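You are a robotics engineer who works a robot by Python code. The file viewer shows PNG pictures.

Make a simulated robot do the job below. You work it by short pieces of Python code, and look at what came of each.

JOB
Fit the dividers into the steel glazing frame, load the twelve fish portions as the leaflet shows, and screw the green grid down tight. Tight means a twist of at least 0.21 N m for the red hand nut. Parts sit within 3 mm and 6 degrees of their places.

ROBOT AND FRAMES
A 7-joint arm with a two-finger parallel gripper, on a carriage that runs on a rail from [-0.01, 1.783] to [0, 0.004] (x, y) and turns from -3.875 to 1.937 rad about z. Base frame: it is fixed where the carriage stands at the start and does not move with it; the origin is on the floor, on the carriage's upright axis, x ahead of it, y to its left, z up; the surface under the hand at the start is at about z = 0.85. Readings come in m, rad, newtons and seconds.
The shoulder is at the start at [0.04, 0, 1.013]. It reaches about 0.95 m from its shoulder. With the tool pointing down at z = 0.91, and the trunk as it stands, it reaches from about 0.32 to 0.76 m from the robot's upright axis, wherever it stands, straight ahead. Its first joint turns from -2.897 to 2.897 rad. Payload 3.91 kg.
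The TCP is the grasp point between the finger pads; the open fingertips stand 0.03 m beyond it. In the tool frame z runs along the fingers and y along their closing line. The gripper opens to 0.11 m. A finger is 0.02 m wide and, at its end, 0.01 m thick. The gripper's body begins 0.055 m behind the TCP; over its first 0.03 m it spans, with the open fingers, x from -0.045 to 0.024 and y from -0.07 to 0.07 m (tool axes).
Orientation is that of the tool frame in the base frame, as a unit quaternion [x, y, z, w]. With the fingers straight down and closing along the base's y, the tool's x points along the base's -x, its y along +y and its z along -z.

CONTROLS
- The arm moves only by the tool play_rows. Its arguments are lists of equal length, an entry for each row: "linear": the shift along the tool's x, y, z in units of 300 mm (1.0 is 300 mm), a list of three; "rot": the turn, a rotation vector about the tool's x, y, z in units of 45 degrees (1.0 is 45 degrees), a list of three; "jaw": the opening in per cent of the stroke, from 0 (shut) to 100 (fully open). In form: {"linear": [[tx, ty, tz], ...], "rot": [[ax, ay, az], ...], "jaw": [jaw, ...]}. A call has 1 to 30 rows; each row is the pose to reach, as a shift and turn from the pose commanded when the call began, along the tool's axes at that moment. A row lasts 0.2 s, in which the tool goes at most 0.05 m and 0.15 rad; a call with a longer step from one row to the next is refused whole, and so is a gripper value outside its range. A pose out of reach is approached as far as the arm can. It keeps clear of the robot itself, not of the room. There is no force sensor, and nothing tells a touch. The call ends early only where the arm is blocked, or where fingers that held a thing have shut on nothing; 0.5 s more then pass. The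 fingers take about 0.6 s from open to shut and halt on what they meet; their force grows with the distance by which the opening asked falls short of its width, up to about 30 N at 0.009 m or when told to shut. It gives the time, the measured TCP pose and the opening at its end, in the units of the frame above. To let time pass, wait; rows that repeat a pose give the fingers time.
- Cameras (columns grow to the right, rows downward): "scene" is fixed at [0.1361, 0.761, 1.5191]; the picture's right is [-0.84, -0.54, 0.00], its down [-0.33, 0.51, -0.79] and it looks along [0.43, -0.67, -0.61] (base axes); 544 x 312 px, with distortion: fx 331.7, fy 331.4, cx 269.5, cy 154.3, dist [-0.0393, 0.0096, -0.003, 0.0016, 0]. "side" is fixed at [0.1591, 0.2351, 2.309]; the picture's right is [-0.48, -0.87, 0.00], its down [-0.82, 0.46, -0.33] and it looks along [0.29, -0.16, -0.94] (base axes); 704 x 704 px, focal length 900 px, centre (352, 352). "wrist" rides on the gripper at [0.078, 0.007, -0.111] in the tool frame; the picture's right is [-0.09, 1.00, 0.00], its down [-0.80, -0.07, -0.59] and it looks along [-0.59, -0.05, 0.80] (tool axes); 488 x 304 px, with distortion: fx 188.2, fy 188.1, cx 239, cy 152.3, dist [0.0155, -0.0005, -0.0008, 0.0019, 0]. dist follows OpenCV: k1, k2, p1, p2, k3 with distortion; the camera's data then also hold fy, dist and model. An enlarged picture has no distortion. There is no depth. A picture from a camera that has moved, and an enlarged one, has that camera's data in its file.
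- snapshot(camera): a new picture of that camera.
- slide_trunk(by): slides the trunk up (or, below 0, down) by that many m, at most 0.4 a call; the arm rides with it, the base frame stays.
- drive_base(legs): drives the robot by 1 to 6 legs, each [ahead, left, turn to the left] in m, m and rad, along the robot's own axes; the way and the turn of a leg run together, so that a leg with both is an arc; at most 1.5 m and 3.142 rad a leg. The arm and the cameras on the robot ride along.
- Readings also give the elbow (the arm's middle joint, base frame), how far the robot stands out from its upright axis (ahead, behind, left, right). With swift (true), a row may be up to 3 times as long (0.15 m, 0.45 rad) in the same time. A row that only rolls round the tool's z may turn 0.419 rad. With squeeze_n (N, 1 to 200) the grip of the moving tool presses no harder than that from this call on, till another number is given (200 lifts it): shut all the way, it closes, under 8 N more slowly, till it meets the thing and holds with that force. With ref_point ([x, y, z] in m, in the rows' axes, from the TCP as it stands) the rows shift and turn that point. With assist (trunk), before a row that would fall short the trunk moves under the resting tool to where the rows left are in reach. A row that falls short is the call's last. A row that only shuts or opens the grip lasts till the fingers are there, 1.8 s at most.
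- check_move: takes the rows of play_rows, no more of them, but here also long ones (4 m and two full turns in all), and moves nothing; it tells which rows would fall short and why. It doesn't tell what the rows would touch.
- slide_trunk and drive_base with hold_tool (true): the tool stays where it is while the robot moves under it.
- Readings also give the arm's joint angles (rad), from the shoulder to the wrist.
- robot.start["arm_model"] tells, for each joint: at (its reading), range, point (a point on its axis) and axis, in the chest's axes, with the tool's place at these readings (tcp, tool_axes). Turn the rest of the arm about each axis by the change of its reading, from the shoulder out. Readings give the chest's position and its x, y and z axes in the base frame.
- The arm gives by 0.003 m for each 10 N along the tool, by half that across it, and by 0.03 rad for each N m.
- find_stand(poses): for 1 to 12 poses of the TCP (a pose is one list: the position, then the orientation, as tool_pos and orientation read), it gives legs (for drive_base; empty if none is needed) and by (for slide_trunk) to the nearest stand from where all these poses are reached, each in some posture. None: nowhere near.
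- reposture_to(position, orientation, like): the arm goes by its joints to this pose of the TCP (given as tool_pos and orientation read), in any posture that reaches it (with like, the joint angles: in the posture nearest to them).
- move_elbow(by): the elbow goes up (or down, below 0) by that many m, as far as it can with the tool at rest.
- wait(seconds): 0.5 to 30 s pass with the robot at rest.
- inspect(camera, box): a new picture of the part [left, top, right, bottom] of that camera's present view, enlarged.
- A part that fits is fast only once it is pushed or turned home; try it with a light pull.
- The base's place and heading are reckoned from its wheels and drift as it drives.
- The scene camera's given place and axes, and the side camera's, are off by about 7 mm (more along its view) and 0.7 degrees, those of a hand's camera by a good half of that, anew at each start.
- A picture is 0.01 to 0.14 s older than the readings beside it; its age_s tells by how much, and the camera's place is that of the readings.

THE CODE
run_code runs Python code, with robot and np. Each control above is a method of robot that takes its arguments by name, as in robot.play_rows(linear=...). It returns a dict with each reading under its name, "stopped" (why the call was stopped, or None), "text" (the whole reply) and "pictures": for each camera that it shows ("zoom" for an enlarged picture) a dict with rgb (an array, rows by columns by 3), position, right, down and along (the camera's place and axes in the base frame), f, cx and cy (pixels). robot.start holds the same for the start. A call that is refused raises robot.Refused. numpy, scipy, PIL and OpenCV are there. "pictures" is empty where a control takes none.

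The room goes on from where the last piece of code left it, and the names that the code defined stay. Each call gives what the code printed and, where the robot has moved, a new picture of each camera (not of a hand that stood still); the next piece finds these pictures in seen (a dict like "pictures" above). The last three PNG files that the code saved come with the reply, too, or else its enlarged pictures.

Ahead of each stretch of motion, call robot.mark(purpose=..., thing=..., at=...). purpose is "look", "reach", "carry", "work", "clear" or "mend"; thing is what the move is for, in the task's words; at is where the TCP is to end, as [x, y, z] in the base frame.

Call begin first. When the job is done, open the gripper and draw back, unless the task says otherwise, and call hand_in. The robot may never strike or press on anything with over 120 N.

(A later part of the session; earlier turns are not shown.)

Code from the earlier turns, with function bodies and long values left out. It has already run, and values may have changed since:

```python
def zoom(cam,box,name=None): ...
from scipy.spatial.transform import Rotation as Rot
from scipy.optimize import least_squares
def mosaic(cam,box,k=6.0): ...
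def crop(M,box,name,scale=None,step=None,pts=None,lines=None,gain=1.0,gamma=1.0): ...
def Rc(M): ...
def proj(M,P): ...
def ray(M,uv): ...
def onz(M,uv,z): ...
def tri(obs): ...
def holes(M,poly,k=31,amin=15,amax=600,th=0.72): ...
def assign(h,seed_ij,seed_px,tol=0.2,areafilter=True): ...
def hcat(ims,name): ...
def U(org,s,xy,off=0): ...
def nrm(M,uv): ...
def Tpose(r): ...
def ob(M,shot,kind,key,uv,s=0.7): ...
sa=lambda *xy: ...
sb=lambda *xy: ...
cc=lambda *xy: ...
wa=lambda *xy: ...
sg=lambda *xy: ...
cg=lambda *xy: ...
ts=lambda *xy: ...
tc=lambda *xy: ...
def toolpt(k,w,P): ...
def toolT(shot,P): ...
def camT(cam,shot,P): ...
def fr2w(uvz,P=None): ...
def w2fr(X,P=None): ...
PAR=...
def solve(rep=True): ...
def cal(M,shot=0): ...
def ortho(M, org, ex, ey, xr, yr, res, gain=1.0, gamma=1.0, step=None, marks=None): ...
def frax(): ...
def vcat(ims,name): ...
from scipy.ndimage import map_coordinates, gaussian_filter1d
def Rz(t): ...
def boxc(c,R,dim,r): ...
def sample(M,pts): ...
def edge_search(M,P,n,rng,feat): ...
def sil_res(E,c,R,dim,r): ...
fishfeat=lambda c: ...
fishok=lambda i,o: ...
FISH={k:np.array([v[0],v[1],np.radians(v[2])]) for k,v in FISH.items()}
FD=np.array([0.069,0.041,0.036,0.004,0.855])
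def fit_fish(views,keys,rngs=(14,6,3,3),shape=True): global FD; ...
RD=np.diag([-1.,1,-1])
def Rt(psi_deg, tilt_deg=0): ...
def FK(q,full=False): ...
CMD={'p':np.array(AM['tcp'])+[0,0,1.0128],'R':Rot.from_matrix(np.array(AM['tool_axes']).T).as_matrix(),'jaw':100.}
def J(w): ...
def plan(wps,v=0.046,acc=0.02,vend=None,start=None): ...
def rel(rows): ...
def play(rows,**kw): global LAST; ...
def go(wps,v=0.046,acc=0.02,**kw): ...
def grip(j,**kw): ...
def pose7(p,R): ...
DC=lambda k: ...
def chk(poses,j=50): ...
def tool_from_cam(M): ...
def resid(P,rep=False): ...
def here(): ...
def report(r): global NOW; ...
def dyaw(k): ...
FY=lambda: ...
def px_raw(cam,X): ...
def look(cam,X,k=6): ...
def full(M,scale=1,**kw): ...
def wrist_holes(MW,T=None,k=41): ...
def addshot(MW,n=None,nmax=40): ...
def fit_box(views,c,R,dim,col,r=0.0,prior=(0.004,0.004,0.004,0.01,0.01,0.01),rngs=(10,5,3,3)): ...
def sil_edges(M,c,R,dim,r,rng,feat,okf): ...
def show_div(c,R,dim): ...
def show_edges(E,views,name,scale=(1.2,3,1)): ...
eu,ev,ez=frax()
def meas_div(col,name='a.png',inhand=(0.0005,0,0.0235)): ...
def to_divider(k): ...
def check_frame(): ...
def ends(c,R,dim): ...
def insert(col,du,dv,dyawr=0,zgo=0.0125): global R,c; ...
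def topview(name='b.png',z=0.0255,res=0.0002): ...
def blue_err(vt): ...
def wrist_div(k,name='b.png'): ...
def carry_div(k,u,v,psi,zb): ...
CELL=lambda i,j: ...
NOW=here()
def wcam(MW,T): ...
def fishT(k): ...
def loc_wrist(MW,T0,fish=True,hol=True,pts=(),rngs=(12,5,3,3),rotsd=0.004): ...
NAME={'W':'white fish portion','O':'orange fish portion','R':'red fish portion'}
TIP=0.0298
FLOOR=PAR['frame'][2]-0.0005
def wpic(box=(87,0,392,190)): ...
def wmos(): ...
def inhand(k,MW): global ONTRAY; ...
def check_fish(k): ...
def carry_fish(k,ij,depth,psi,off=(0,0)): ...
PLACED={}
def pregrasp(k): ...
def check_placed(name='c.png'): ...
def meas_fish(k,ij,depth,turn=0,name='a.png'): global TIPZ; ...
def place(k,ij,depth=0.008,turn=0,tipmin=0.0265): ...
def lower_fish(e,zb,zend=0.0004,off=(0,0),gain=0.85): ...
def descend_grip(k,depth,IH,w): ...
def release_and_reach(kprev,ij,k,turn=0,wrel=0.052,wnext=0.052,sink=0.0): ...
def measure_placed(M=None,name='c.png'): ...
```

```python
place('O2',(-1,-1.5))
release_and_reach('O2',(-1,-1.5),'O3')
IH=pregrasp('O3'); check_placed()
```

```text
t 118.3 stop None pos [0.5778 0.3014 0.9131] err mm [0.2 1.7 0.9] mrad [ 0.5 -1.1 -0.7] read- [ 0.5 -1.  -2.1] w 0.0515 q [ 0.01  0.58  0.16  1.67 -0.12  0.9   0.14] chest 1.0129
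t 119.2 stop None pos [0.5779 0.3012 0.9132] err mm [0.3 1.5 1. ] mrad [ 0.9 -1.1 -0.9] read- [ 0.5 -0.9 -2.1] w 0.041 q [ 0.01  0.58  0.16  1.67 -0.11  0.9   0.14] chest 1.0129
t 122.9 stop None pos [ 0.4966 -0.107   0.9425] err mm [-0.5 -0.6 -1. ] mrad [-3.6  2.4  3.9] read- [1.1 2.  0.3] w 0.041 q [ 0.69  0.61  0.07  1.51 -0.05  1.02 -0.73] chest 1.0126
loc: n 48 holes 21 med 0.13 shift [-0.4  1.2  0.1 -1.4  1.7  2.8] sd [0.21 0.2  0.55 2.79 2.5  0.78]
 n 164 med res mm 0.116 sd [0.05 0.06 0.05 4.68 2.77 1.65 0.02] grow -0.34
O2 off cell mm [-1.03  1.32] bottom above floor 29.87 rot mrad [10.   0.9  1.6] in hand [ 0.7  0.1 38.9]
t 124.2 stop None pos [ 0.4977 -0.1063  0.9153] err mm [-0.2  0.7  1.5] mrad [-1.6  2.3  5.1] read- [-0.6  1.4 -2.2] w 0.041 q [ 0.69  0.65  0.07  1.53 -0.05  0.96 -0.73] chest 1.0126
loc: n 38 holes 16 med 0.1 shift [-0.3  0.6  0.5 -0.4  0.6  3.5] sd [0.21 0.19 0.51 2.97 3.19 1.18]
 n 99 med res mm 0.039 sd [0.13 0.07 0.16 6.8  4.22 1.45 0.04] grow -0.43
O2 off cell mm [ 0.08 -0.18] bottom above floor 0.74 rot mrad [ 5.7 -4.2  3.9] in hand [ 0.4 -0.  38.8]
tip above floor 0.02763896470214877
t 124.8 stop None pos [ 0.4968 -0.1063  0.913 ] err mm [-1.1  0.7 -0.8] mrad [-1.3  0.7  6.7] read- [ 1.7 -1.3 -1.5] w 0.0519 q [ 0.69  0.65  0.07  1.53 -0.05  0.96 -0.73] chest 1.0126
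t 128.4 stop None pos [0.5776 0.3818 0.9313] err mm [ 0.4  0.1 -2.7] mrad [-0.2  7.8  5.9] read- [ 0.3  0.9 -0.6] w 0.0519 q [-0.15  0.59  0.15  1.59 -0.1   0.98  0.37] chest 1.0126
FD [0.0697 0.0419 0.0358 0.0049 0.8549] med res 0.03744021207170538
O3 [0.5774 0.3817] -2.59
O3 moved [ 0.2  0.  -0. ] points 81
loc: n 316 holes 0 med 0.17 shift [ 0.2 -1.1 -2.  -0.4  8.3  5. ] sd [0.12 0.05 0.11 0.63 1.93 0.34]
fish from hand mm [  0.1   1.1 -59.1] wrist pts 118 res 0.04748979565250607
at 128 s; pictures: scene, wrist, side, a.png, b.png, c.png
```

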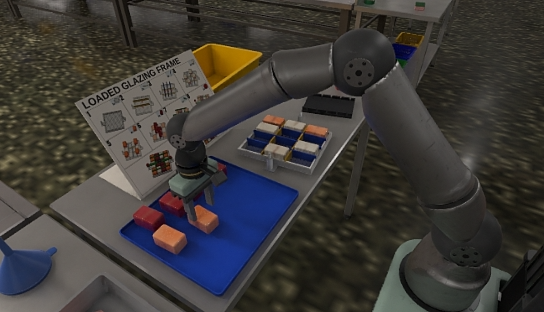

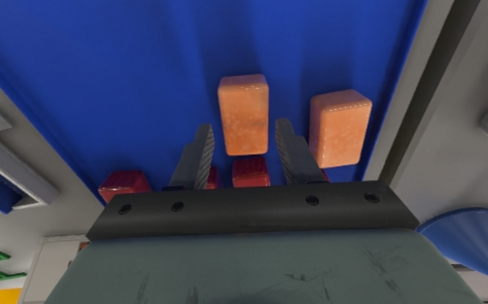

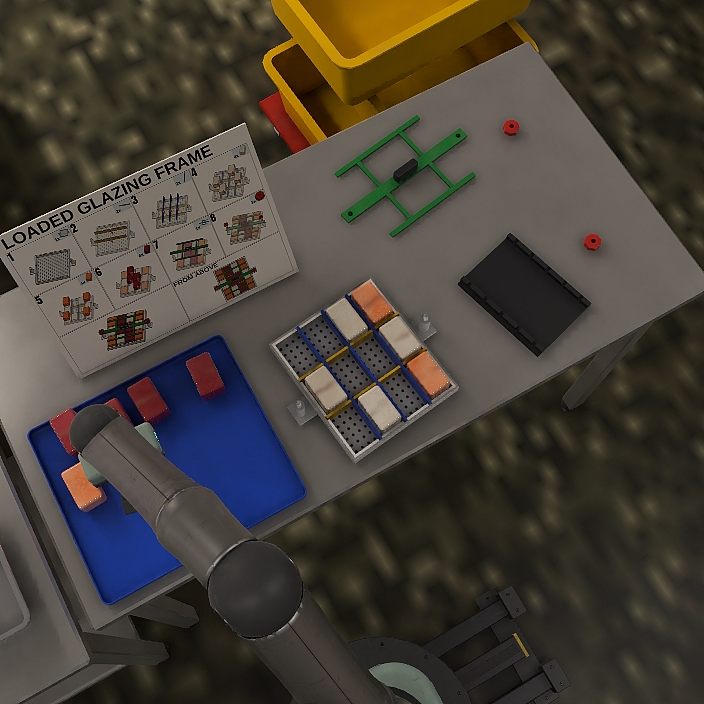

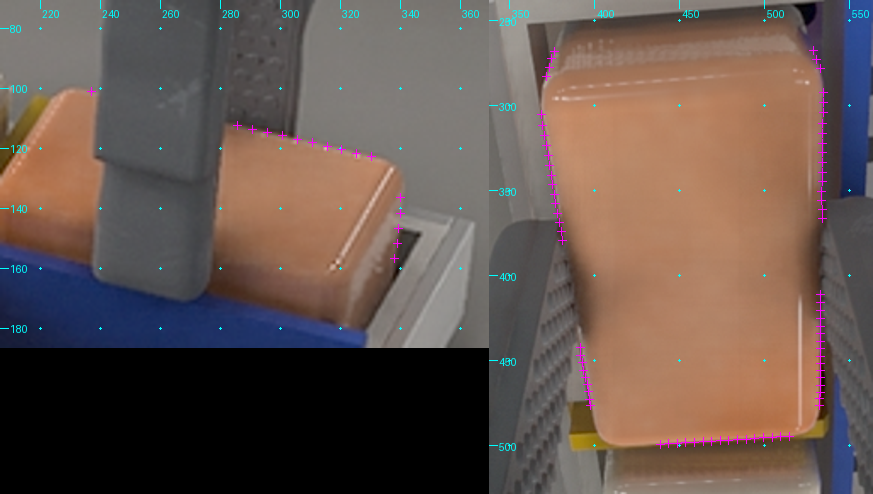

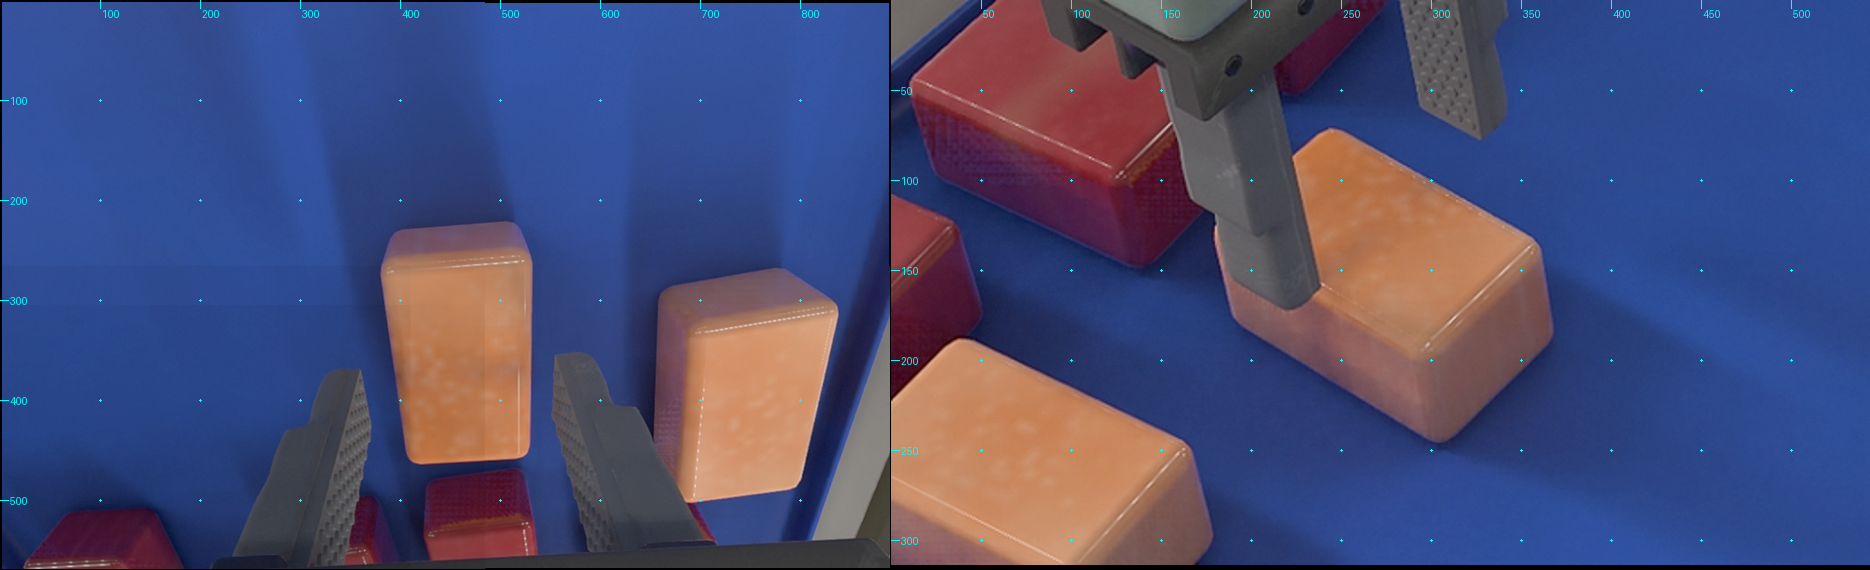

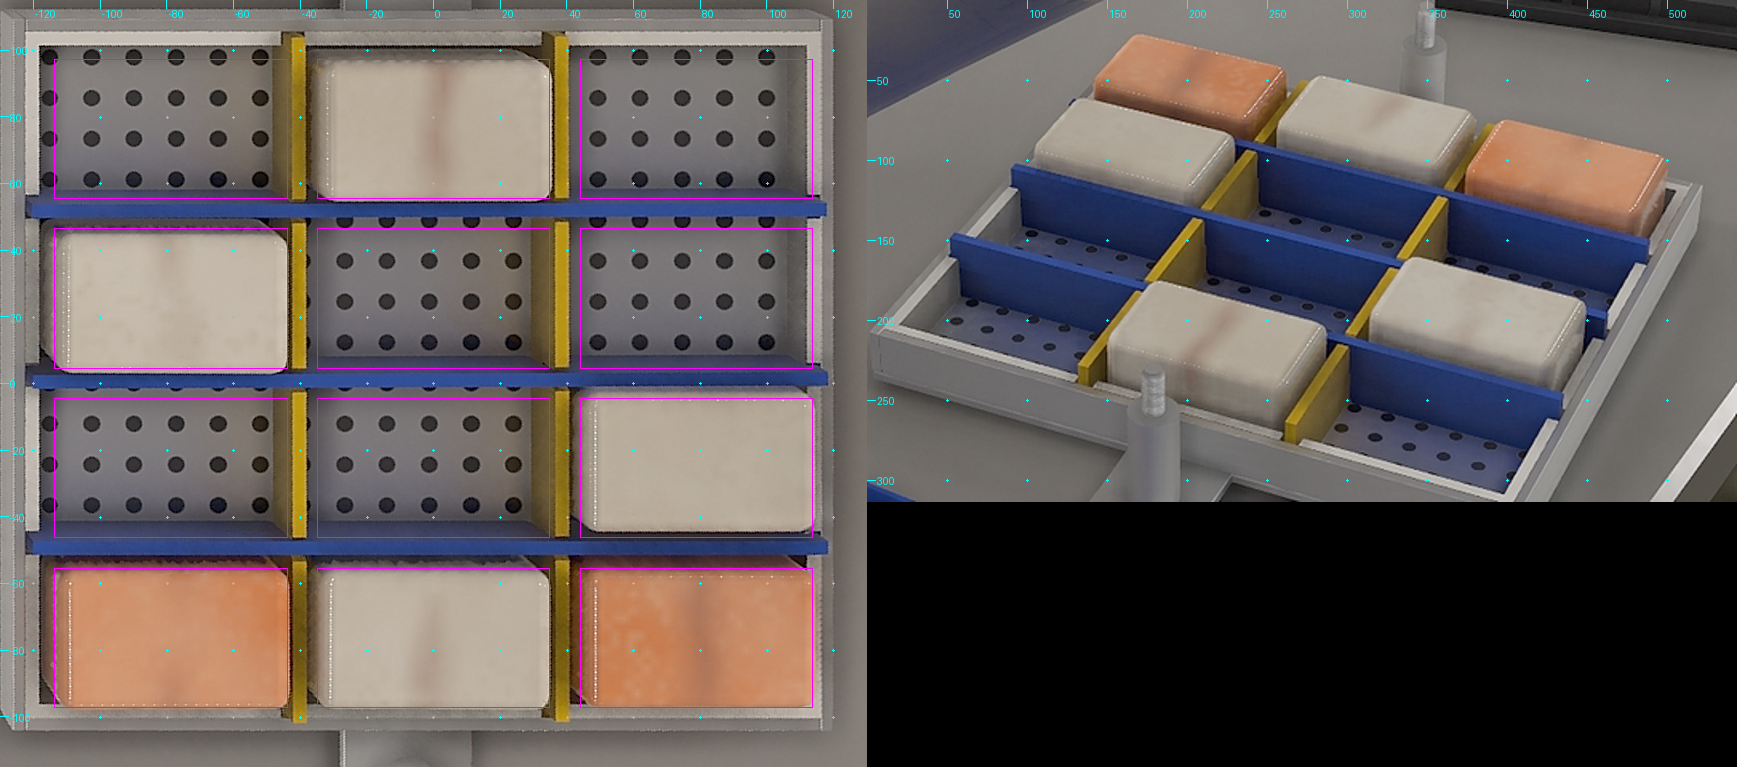

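```python
CMD['p']=CMD['p']+[0,0,-0.0012]
place('O3',(1,1.5))
release_and_reach('O3',(1,1.5),'O4')
IH=pregrasp('O4'); check_placed()
```

```text
t 129.3 stop None pos [0.5772 0.381  0.9128] err mm [ 0.  -1.2 -0.6] mrad [-0.6  5.6  6.5] read- [ 1.7  1.3 -2.1] w 0.0519 q [-0.15  0.61  0.15  1.61 -0.1   0.94  0.38] chest 1.0126
t 130.5 stop None pos [0.5772 0.3809 0.913 ] err mm [-0.  -1.3 -0.4] mrad [-1.3  5.2  6.4] read- [ 1.6  1.4 -2. ] w 0.0407 q [-0.15  0.61  0.15  1.61 -0.11  0.94  0.38] chest 1.0126
t 133.7 stop None pos [0.6347 0.0645 0.9439] err mm [-0.5  0.3  0.4] mrad [-2.9  2.3  2.1] read- [ 0.3  0.8 -1.7] w 0.0407 q [ 0.36  0.74  0.13  1.29 -0.1   1.12 -0.34] chest 1.0135
loc: n 74 holes 34 med 0.15 shift [-0.6 -0.3  0.8 -1.2  2.5  1.4] sd [0.26 0.21 0.26 2.51 2.57 0.84]
 n 184 med res mm 0.161 sd [0.07 0.06 0.07 5.36 3.08 1.88 0.02] grow -0.31
O3 off cell mm [-0.54 -0.05] bottom above floor 29.15 rot mrad [19.5 -9.5  5.7] in hand [-0.2  0.2 40.4]
t 135.0 stop None pos [0.637  0.0654 0.9148] err mm [1.4 1.2 0.2] mrad [-2.4  1.8  1.1] read- [-0.1  1.  -0.6] w 0.0407 q [ 0.36  0.77  0.13  1.31 -0.1   1.07 -0.34] chest 1.0135
loc: n 70 holes 32 med 0.19 shift [ 0.2  1.1  1.4 -0.4  1.7  1.5] sd [0.18 0.14 0.22 2.31 2.35 0.83]
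 n 103 med res mm 0.114 sd [0.07 0.14 0.13 7.33 4.6  6.36 0.05] grow -0.46
O3 off cell mm [-2.92  3.14] bottom above floor 5.77 rot mrad [262.8 -35.5  36.1] in hand [ 3.6  2.1 35.4]
tip above floor 0.029259563762731977
Traceback (most recent call last):
  File "code53", line 3, in <module>
    place('O3',(1,1.5))
    ~~~~~^^^^^^^^^^^^^^
  File "code46", line 22, in place
    assert np.linalg.norm(e)<0.0018 and abs(zb-zend)<0.002
           ^^^^^^^^^^^^^^^^^^^^^^^^^^^^^^^^^^^^^^^^^^^^^^^
AssertionError
at 135 s; pictures: scene, wrist, side, a.png
```

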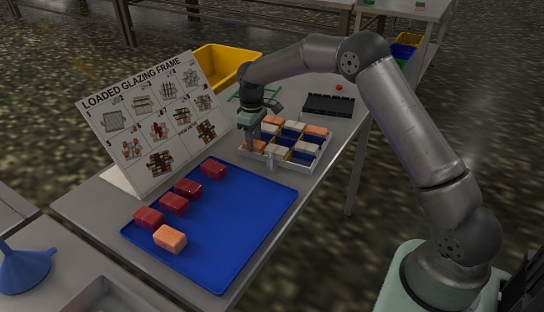

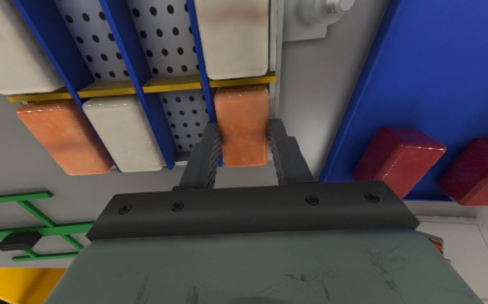

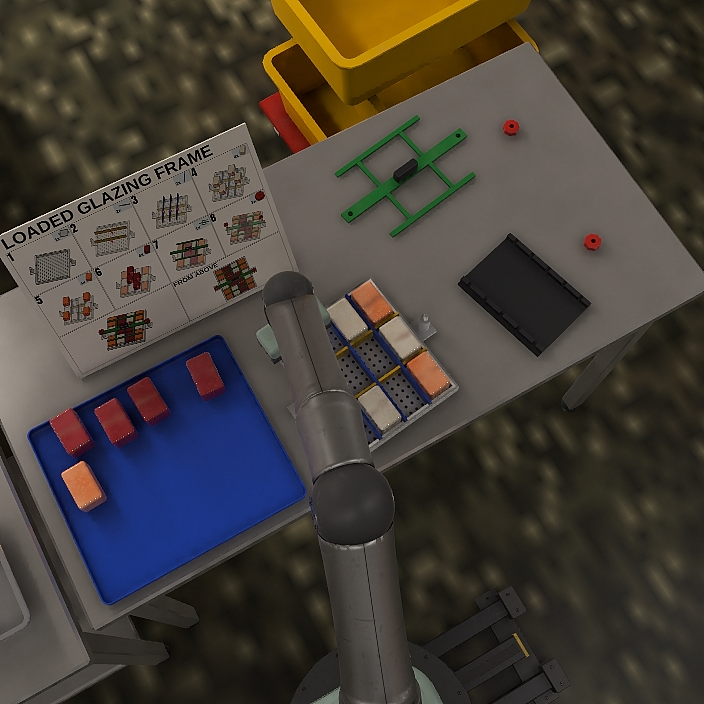

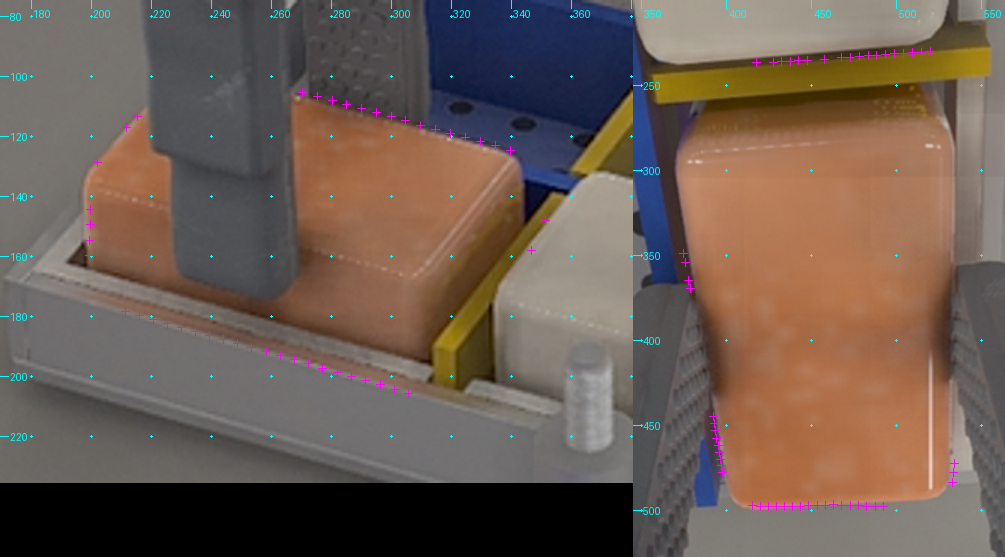

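```python
def release_and_reach(kprev,ij,k,turn=0,wrel=0.052,wnext=0.052,d=(0,0,0)):
    p=CMD['p']+d; g=np.r_[FISH[k][:2],0.934]
    robot.mark(purpose='clear',thing=NAME[kprev[0]],at=[float(p[0]),float(p[1]),0.965])
    play([(p,CMD['R'],J(wrel))]); PLACED[kprev]=ij
    robot.mark(purpose='reach',thing=NAME[k[0]],at=[float(g[0]),float(g[1]),0.912])
    go([(np.r_[p[:2],0.972],None,None,0.03),(np.r_[g[:2],0.968],Rt(np.degrees(FISH[k][2])+turn),J(wnext),0.03),(g,None,None,0,0.025)])
release_and_reach('O3',(1,1.5),'O4',d=-0.0005*ev)
IH=pregrasp('O4'); OFF=measure_placed()
```

```text
t 135.5 stop None pos [0.6371 0.0654 0.9148] err mm [1.5 1.7 0.2] mrad [-2.5  1.4  1. ] read- [-0.1  0.9 -0.6] w 0.0519 q [ 0.36  0.77  0.13  1.31 -0.1   1.07 -0.34] chest 1.0135
t 138.7 stop None pos [0.6036 0.4712 0.9354] err mm [0.1 0.4 1.4] mrad [-6.2  2.9  4.5] read- [ 0.9 -0.5 -0.1] w 0.0519 q [-0.29  0.72  0.16  1.35 -0.13  1.09  0.4 ] chest 1.0135
FD [0.0697 0.0419 0.0358 0.0049 0.8549] med res 0.019249846709894734
O4 [0.6037 0.4708] 3.69
O4 moved [0.2 0.1 0.1] points 81
loc: n 221 holes 0 med 0.1 shift [ 0.2 -0.3  2.5 -7.1  3.2  2.9] sd [0.18 0.08 0.17 1.17 2.6  0.45]
fish from hand mm [  0.    0.4 -63.7] wrist pts 111 res 0.02712212178651932
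W1 (0, -1.5) off mm [-0.4 -0.2] dist 0.5 yaw deg -0.4
W2 (1, -0.5) off mm [0.2 2.3] dist 2.3 yaw deg -0.0
W3 (-1, 0.5) off mm [-0.3 -1.2] dist 1.2 yaw deg -0.2
W4 (0, 1.5) off mm [ 0.1 -0.5] dist 0.5 yaw deg 0.1
O1 (1, -1.5) off mm [0.3 0.3] dist 0.4 yaw deg 0.1
O2 (-1, -1.5) off mm [0.2 1. ] dist 1.0 yaw deg 0.2
O3 (1, 1.5) off mm [1.2 1.1] dist 1.6 yaw deg -0.0
at 139 s; pictures: scene, wrist, side, b.png, c.png
```

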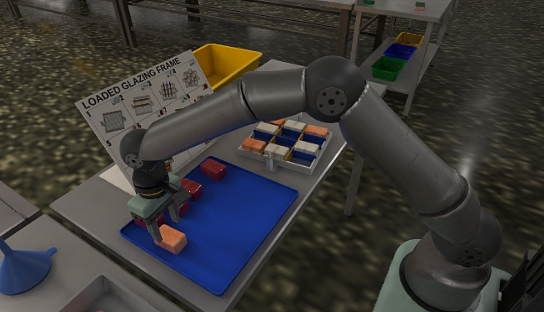

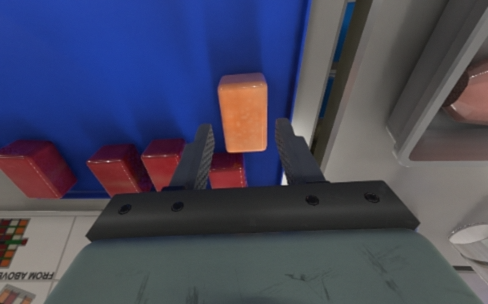

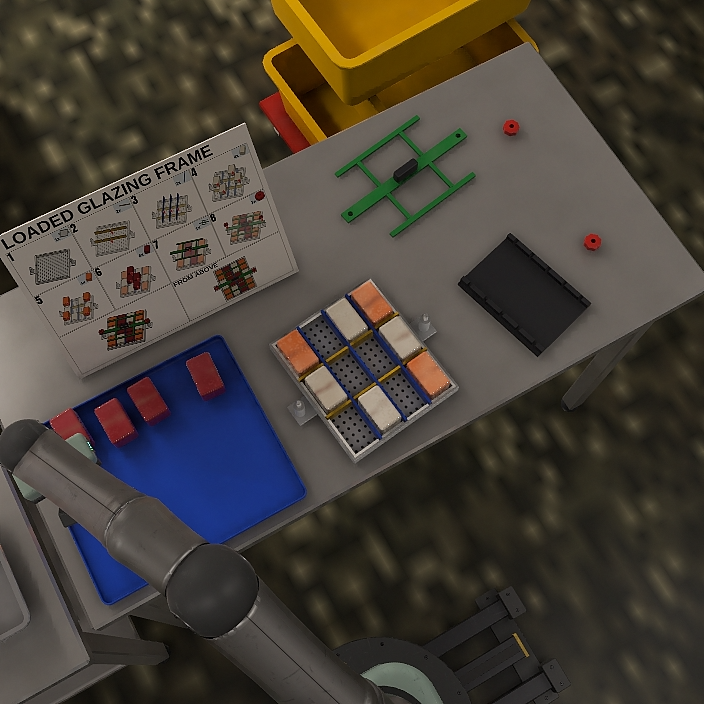

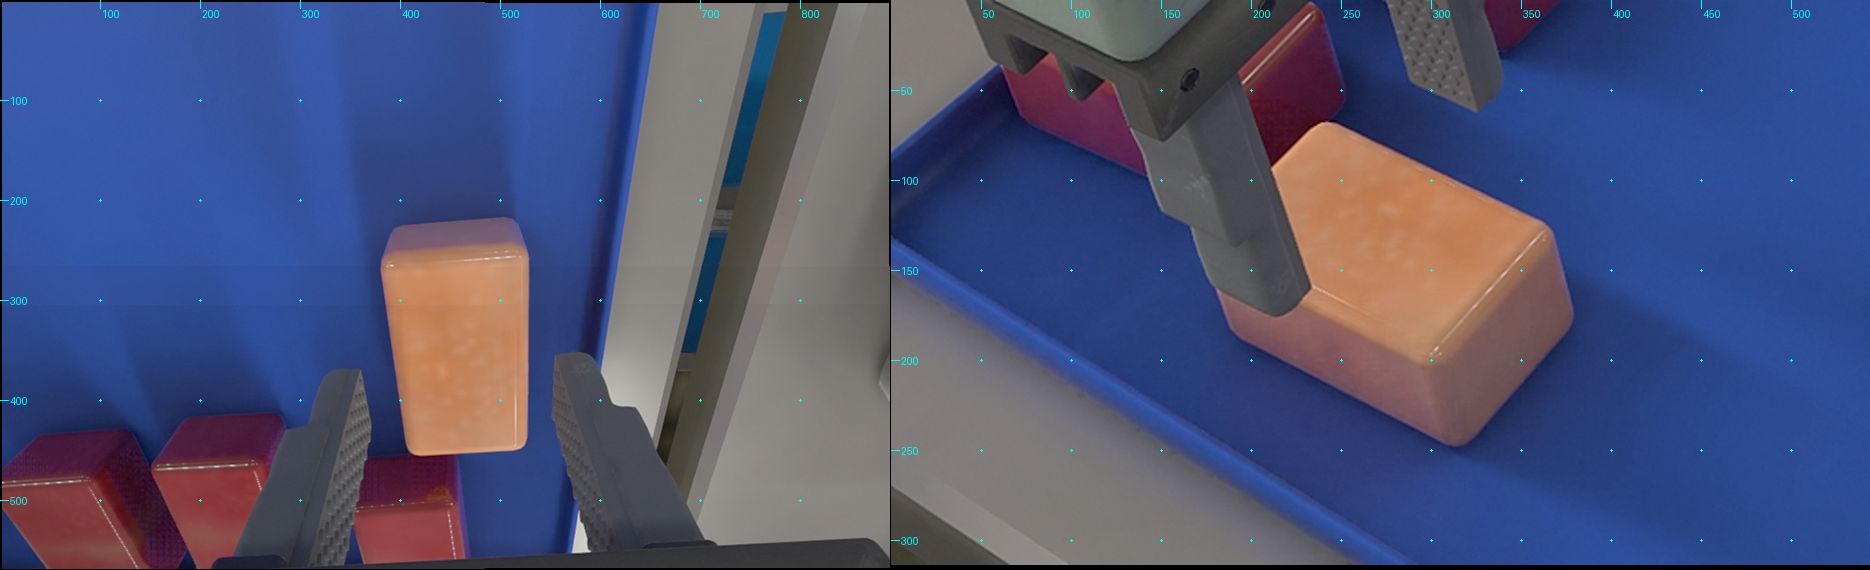

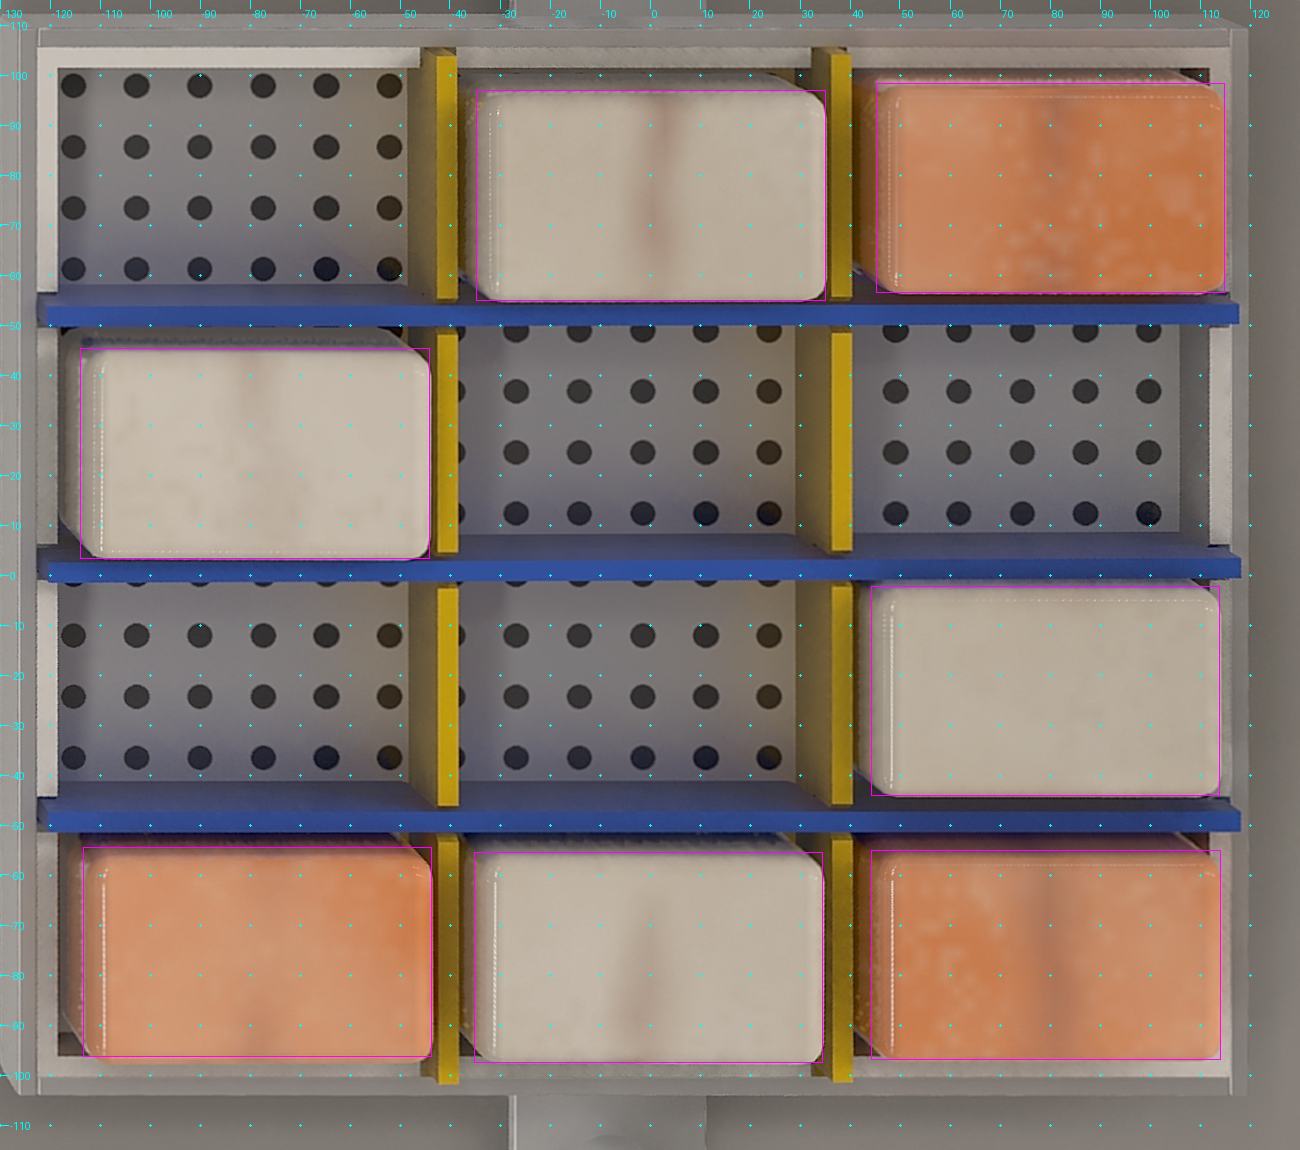

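```python
CMD['p']=CMD['p']+[0,0,0.0016]
DIVU=[0.0398,-0.0397]; DIVV=[0.0511,0.0001,-0.0505]
def loc_div(MW,T0):
    # hand pose from the far edges of the dividers' top faces, as the wrist camera sees them
    x=np.zeros(6); T=lambda x:(T0[0]+x[:3],Rot.from_rotvec(x[3:]).as_matrix()@T0[1])
    for rng in (9,4,3):
        M=wcam(MW,T(x)); cf=w2fr(M['position']); obs=[]
        for ax,vals,half,col in ((0,DIVU,0.10,'Y'),(1,DIVV,0.115,'B')):
            for a in vals:
                sg=np.sign(a-cf[ax]); q=np.zeros((90,3)); q[:,ax]=a+sg*0.002; q[:,1-ax]=np.linspace(-half,half,90); q[:,2]=0.0255
                q2=q.copy(); q2[:,ax]+=sg*0.001; P=proj(M,fr2w(q)); t=P[-1]-P[0]; t/=np.linalg.norm(t); n=np.array([t[1],-t[0]]); n*=np.sign(n@(proj(M,fr2w(q2))-P)[45])
                feat=(lambda c:np.minimum(c[...,0],c[...,1]*1.3)-c[...,2]) if col=='Y' else (lambda c:np.maximum(c[...,2]-c[...,0],0))
                E,st=edge_search(M,P,n,rng,feat); i1,i2,o=sample(M,E-2*n),sample(M,E-4*n),sample(M,E+3*n)
                ok=(feat(i1)>45)&(feat(i2)>45)&(feat(o)<0.7*feat(i1))&(E[:,0]>8)&(E[:,1]>8)&(E[:,0]<M['rgb'].shape[1]-8)&(E[:,1]<M['rgb'].shape[0]-8)
                if col=='Y': ok&=i1[:,1]>0.65*i1[:,0]
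                if ok.sum()>3: obs.append((ax,a+sg*0.002,E[ok]))
        def f(x):
            M=wcam(MW,T(x)); return np.concatenate([x/[0.004,0.004,0.001,0.003,0.003,0.006]]+[(w2fr(onz(M,E,PAR['frame'][2]+0.0255))[:,ax]-a)/0.0004 for ax,a,E in obs])
        s=least_squares(f,x,loss='cauchy',f_scale=rng/3,x_scale=1e-3); x=s.x
    print('loc_div: n',[len(o[2]) for o in obs],'med',np.median(np.abs(s.fun)).round(2),'pos-CMD',((T(x)[0]-CMD['p'])*1000).round(1),'sd',(np.sqrt(np.diag(np.linalg.inv(s.jac.T@s.jac)))*1000).round(2))
    return T(x)
def loc_frame(MW):
    T0=(np.r_[CMD['p'][:2],(CMD['p'][2]+NOW[0][2])/2],NOW[1])
    T=loc_div(MW,T0)
    try:
        a=wrist_holes(MW,T)
        if a is not None and len(a[0])>=12: Th=loc_wrist(MW,T,fish=False,rngs=(3,3),rotsd=0.002); T=((T[0]+Th[0])/2,Th[1])
    except Exception as ex: print('no holes',ex)
    return T
def meas_fish(k,ij,depth,turn=0,name='a.png',ih=None):
    global TIPZ,IHC
    MW=wmos(); T=loc_frame(MW)
    c0=T[0]-[0,0,FD[2]/2-depth+TIP]; R0=CMD['R']@RD@Rz(-np.radians(turn))
    views=[look('scene',c0),wcam(MW,T)]
    if ih is None:
        c,R,E=fit_box(views,c0,R0,FD[:3],k[0],r=FD[3],prior=(0.002,0.002,0.002,0.003,0.003,0.01),rngs=(8,5,3,3)); IHC=T[1].T@(c-T[0])
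    else: c,R=T[0]+T[1]@ih,R0
    b=w2fr(c); e=b[:2]-CELL(*ij); zb=b[2]-FD[2]/2+0.0005; rv=Rot.from_matrix(Rz(-PAR['frame'][3])@R).as_rotvec()
    TIPZ=T[0][2]-TIP-FLOOR
    print(k,'off cell mm',(e*1000).round(2),'bottom above floor',round(zb*1000,2),'rot mrad',(rv*1000).round(1),'in hand',(T[1].T@(c-T[0])*1000).round(1),'tip',round(TIPZ*1000,1))
    L=[proj(views[1],fr2w([[a+s,-0.1,0.0255],[a+s,0.1,0.0255]])) for a in DIVU for s in (-.002,.002)]+[proj(views[1],fr2w([[-0.115,a+s,0.0255],[0.115,a+s,0.0255]])) for a in DIVV for s in (-.002,.002)]
    P=lambda M:None if ih is not None else np.concatenate([e_[5] for e_ in E if e_[0] is M]+[np.zeros((0,2))])
    hcat([full(views[0],1.8,gamma=0.7,pts=P(views[0])),full(views[1],1,gamma=0.7,lines=L,pts=P(views[1]))],name)
    return e,zb,rv
descend_grip('O4',0.0065,IH,FD[1])
carry_fish('O4',(-1,1.5),0.0065,FY())
e,zb,rv=meas_fish('O4',(-1,1.5),0.007)
```

```text
t 139.7 stop None pos [0.604  0.4717 0.9125] err mm [ 0.4  0.8 -0.6] mrad [-6.6  1.3  4. ] read- [-0.7 -0.1 -0.1] w 0.0519 q [-0.29  0.74  0.16  1.38 -0.13  1.04  0.41] chest 1.0135
t 140.7 stop None pos [0.6039 0.4717 0.9122] err mm [ 0.3  0.8 -0.9] mrad [-6.7  1.3  4.1] read- [-0.7 -0.  -0.1] w 0.0409 q [-0.29  0.74  0.16  1.38 -0.13  1.04  0.41] chest 1.0135
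t 144.5 stop None pos [0.4789 0.0453 0.9446] err mm [ 0.2  0.  -0.4] mrad [-0.1  8.6  0.8] read- [ 0.9  0.  -1.2] w 0.0403 q [ 0.45  0.4   0.04  1.86 -0.02  0.89 -0.52] chest 1.0128
loc_div: n [45, 17, 40, 50] med 0.16 pos-CMD [ 0.3  0.4 -0.8] sd [0.54 0.26 0.49 3.43 3.54 2.13]
loc: n 50 holes 22 med 0.32 shift [-0.2  0.4  1.3  2.2 -0.8  2.2] sd [0.22 0.36 0.4  2.84 1.86 1.44]
 n 173 med res mm 0.085 sd [0.05 0.05 0.06 3.66 2.18 1.53 0.02] grow -0.41
O4 off cell mm [-0.58  0.57] bottom above floor 31.58 rot mrad [ 3.3  0.7 -2.2] in hand [ 0.3  0.2 38.5] tip 58.2
at 145 s; pictures: scene, wrist, side, a.png
```

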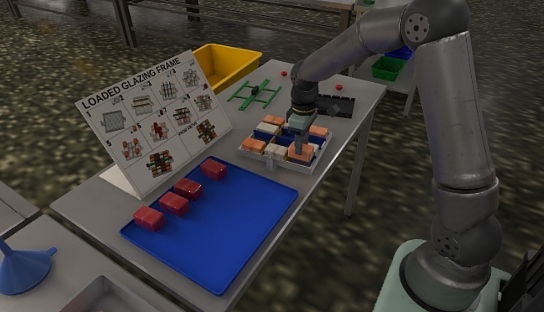

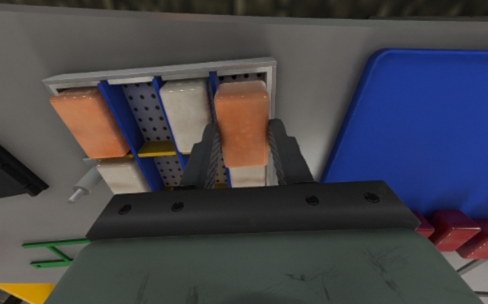

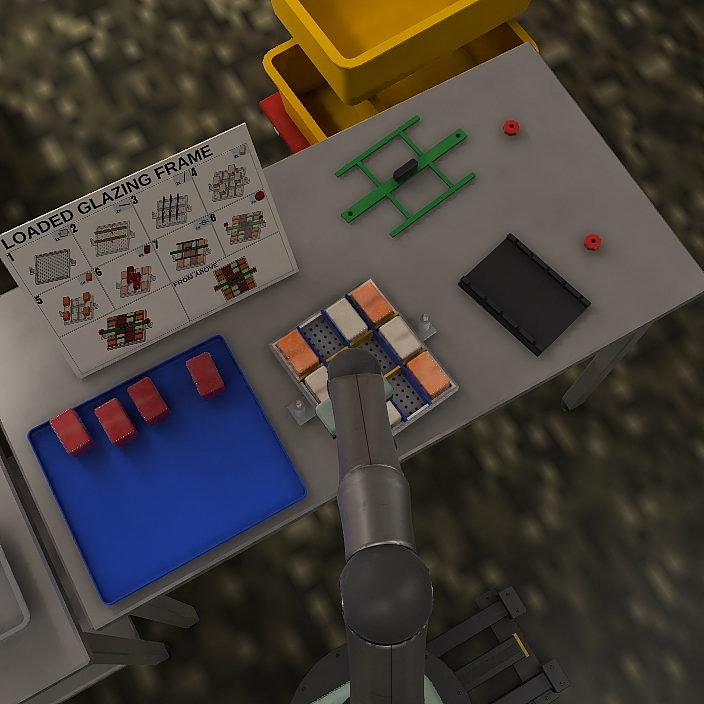

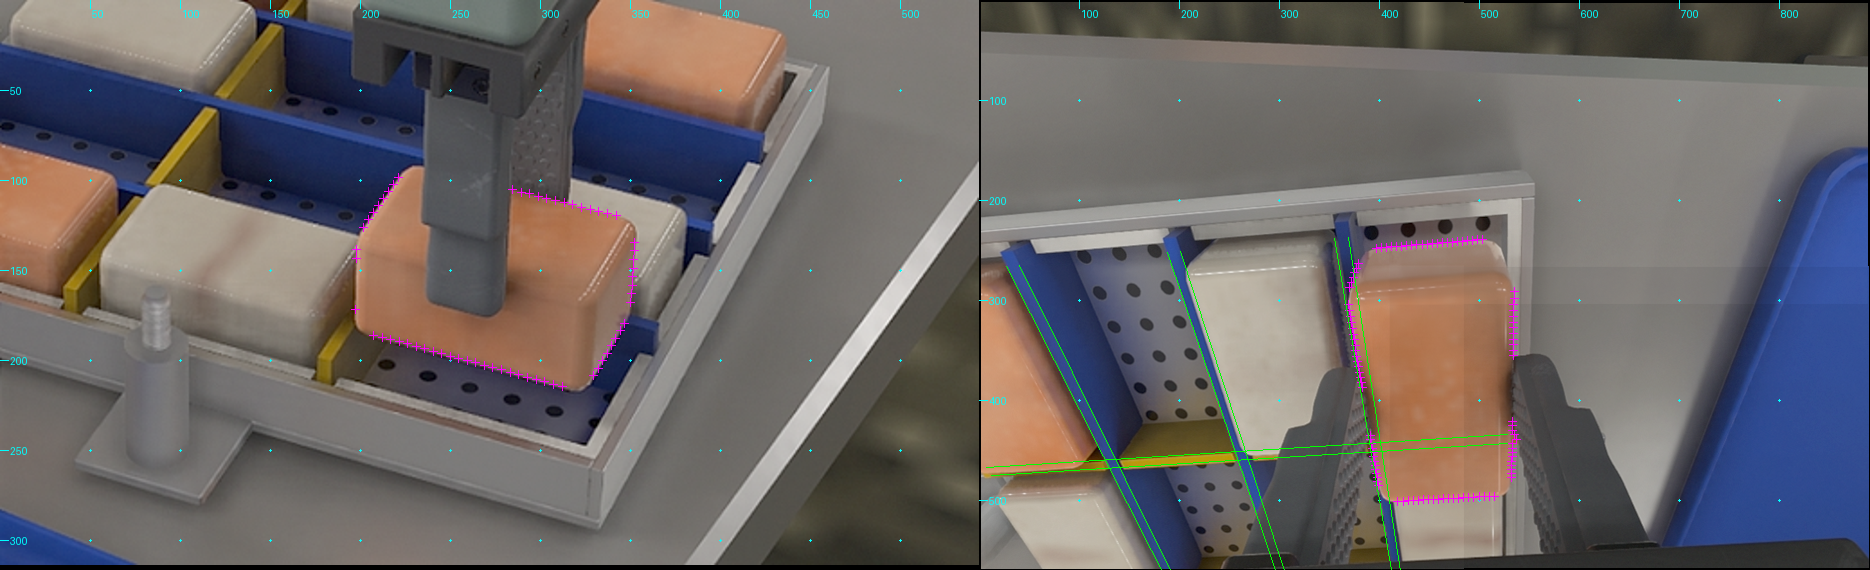

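```python
def finish_place(k,ij,depth,turn,tipmin):
    global e,zb,rv
    assert np.abs(e).max()<0.004 and np.abs(rv).max()<0.04 and abs(zb-0.03)<0.003
    zend=max(0.0002,zb-(TIPZ-tipmin))
    lower_fish(e,zb,zend,gain=0.55)
    e,zb,rv=meas_fish(k,ij,depth,turn,ih=IHC)
    assert np.linalg.norm(e)<0.0018 and abs(zb-zend)<0.002 and TIPZ>tipmin-0.001
finish_place('O4',(-1,1.5),0.009,0,0.0375)
release_and_reach('O4',(-1,1.5),'R1',turn=-90,wrel=0.046,wnext=0.080,d=0.0005*ez)
IH=pregrasp('R1'); OFF=measure_placed()
```

```text
t 145.7 stop None pos [0.4783 0.0458 0.9248] err mm [-0.8  0.8  0.5] mrad [0.2 7.1 3.6] read- [-0.3  0.1 -0.6] w 0.0403 q [ 0.44  0.43  0.04  1.88 -0.03  0.84 -0.52] chest 1.0128
loc_div: n [31, 22, 40, 37] med 0.2 pos-CMD [ 0.3  0.2 -0.5] sd [0.59 0.21 0.49 3.68 4.36 2.67]
loc: n 38 holes 16 med 0.27 shift [-0.5  0.7  1.3  0.5  0.1  2.2] sd [0.23 0.28 0.41 2.03 1.83 1.66]
O4 off cell mm [-0.41  0.2 ] bottom above floor 11.15 rot mrad [-0. -0.  0.] in hand [ 0.3  0.2 38.5] tip 37.8
t 146.7 stop None pos [0.479  0.0447 0.9261] err mm [-0.1 -0.3  1.3] mrad [0.2 5.3 1.5] read- [-1.4  0.7 -1.7] w 0.0463 q [ 0.45  0.43  0.04  1.88 -0.02  0.84 -0.52] chest 1.0128
t 150.7 stop None pos [0.6768 0.22   0.9326] err mm [ 0.6  1.4 -1.4] mrad [-2.2  3.1 -1.4] read- [ 0.  -0.5 -1.1] w 0.0792 q [-0.11  0.8  -0.26  1.22  0.2   1.15  1.47] chest 1.0129
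FD [0.0697 0.0419 0.0358 0.0049 0.8549] med res 0.06302377582185353
R1 [0.6764 0.2186] -2.63
R1 moved [ 0.3  0.  -0.2] points 71
loc: n 187 holes 0 med 0.13 shift [-0.6 -0.1 -1.8 -0.5 -0.7 -0.6] sd [0.17 0.23 0.11 3.3  3.08 1.14]
fish from hand mm [  0.9   0.1 -59.3] wrist pts 122 res 0.04624360403217591
W1 (0, -1.5) off mm [-0.4 -0.2] dist 0.5 yaw deg -0.4
W2 (1, -0.5) off mm [0.2 2.3] dist 2.3 yaw deg -0.0
W3 (-1, 0.5) off mm [-0.3 -1.2] dist 1.2 yaw deg -0.2
W4 (0, 1.5) off mm [ 0.1 -0.5] dist 0.5 yaw deg 0.1
O1 (1, -1.5) off mm [0.3 0.3] dist 0.4 yaw deg 0.2
O2 (-1, -1.5) off mm [0.2 1.3] dist 1.4 yaw deg -0.8
O3 (1, 1.5) off mm [1.1 1.1] dist 1.5 yaw deg -0.0
O4 (-1, 1.5) off mm [ 0.3 -0.3] dist 0.4 yaw deg -0.2
at 151 s; pictures: scene, wrist, side, a.png, b.png, c.png
```

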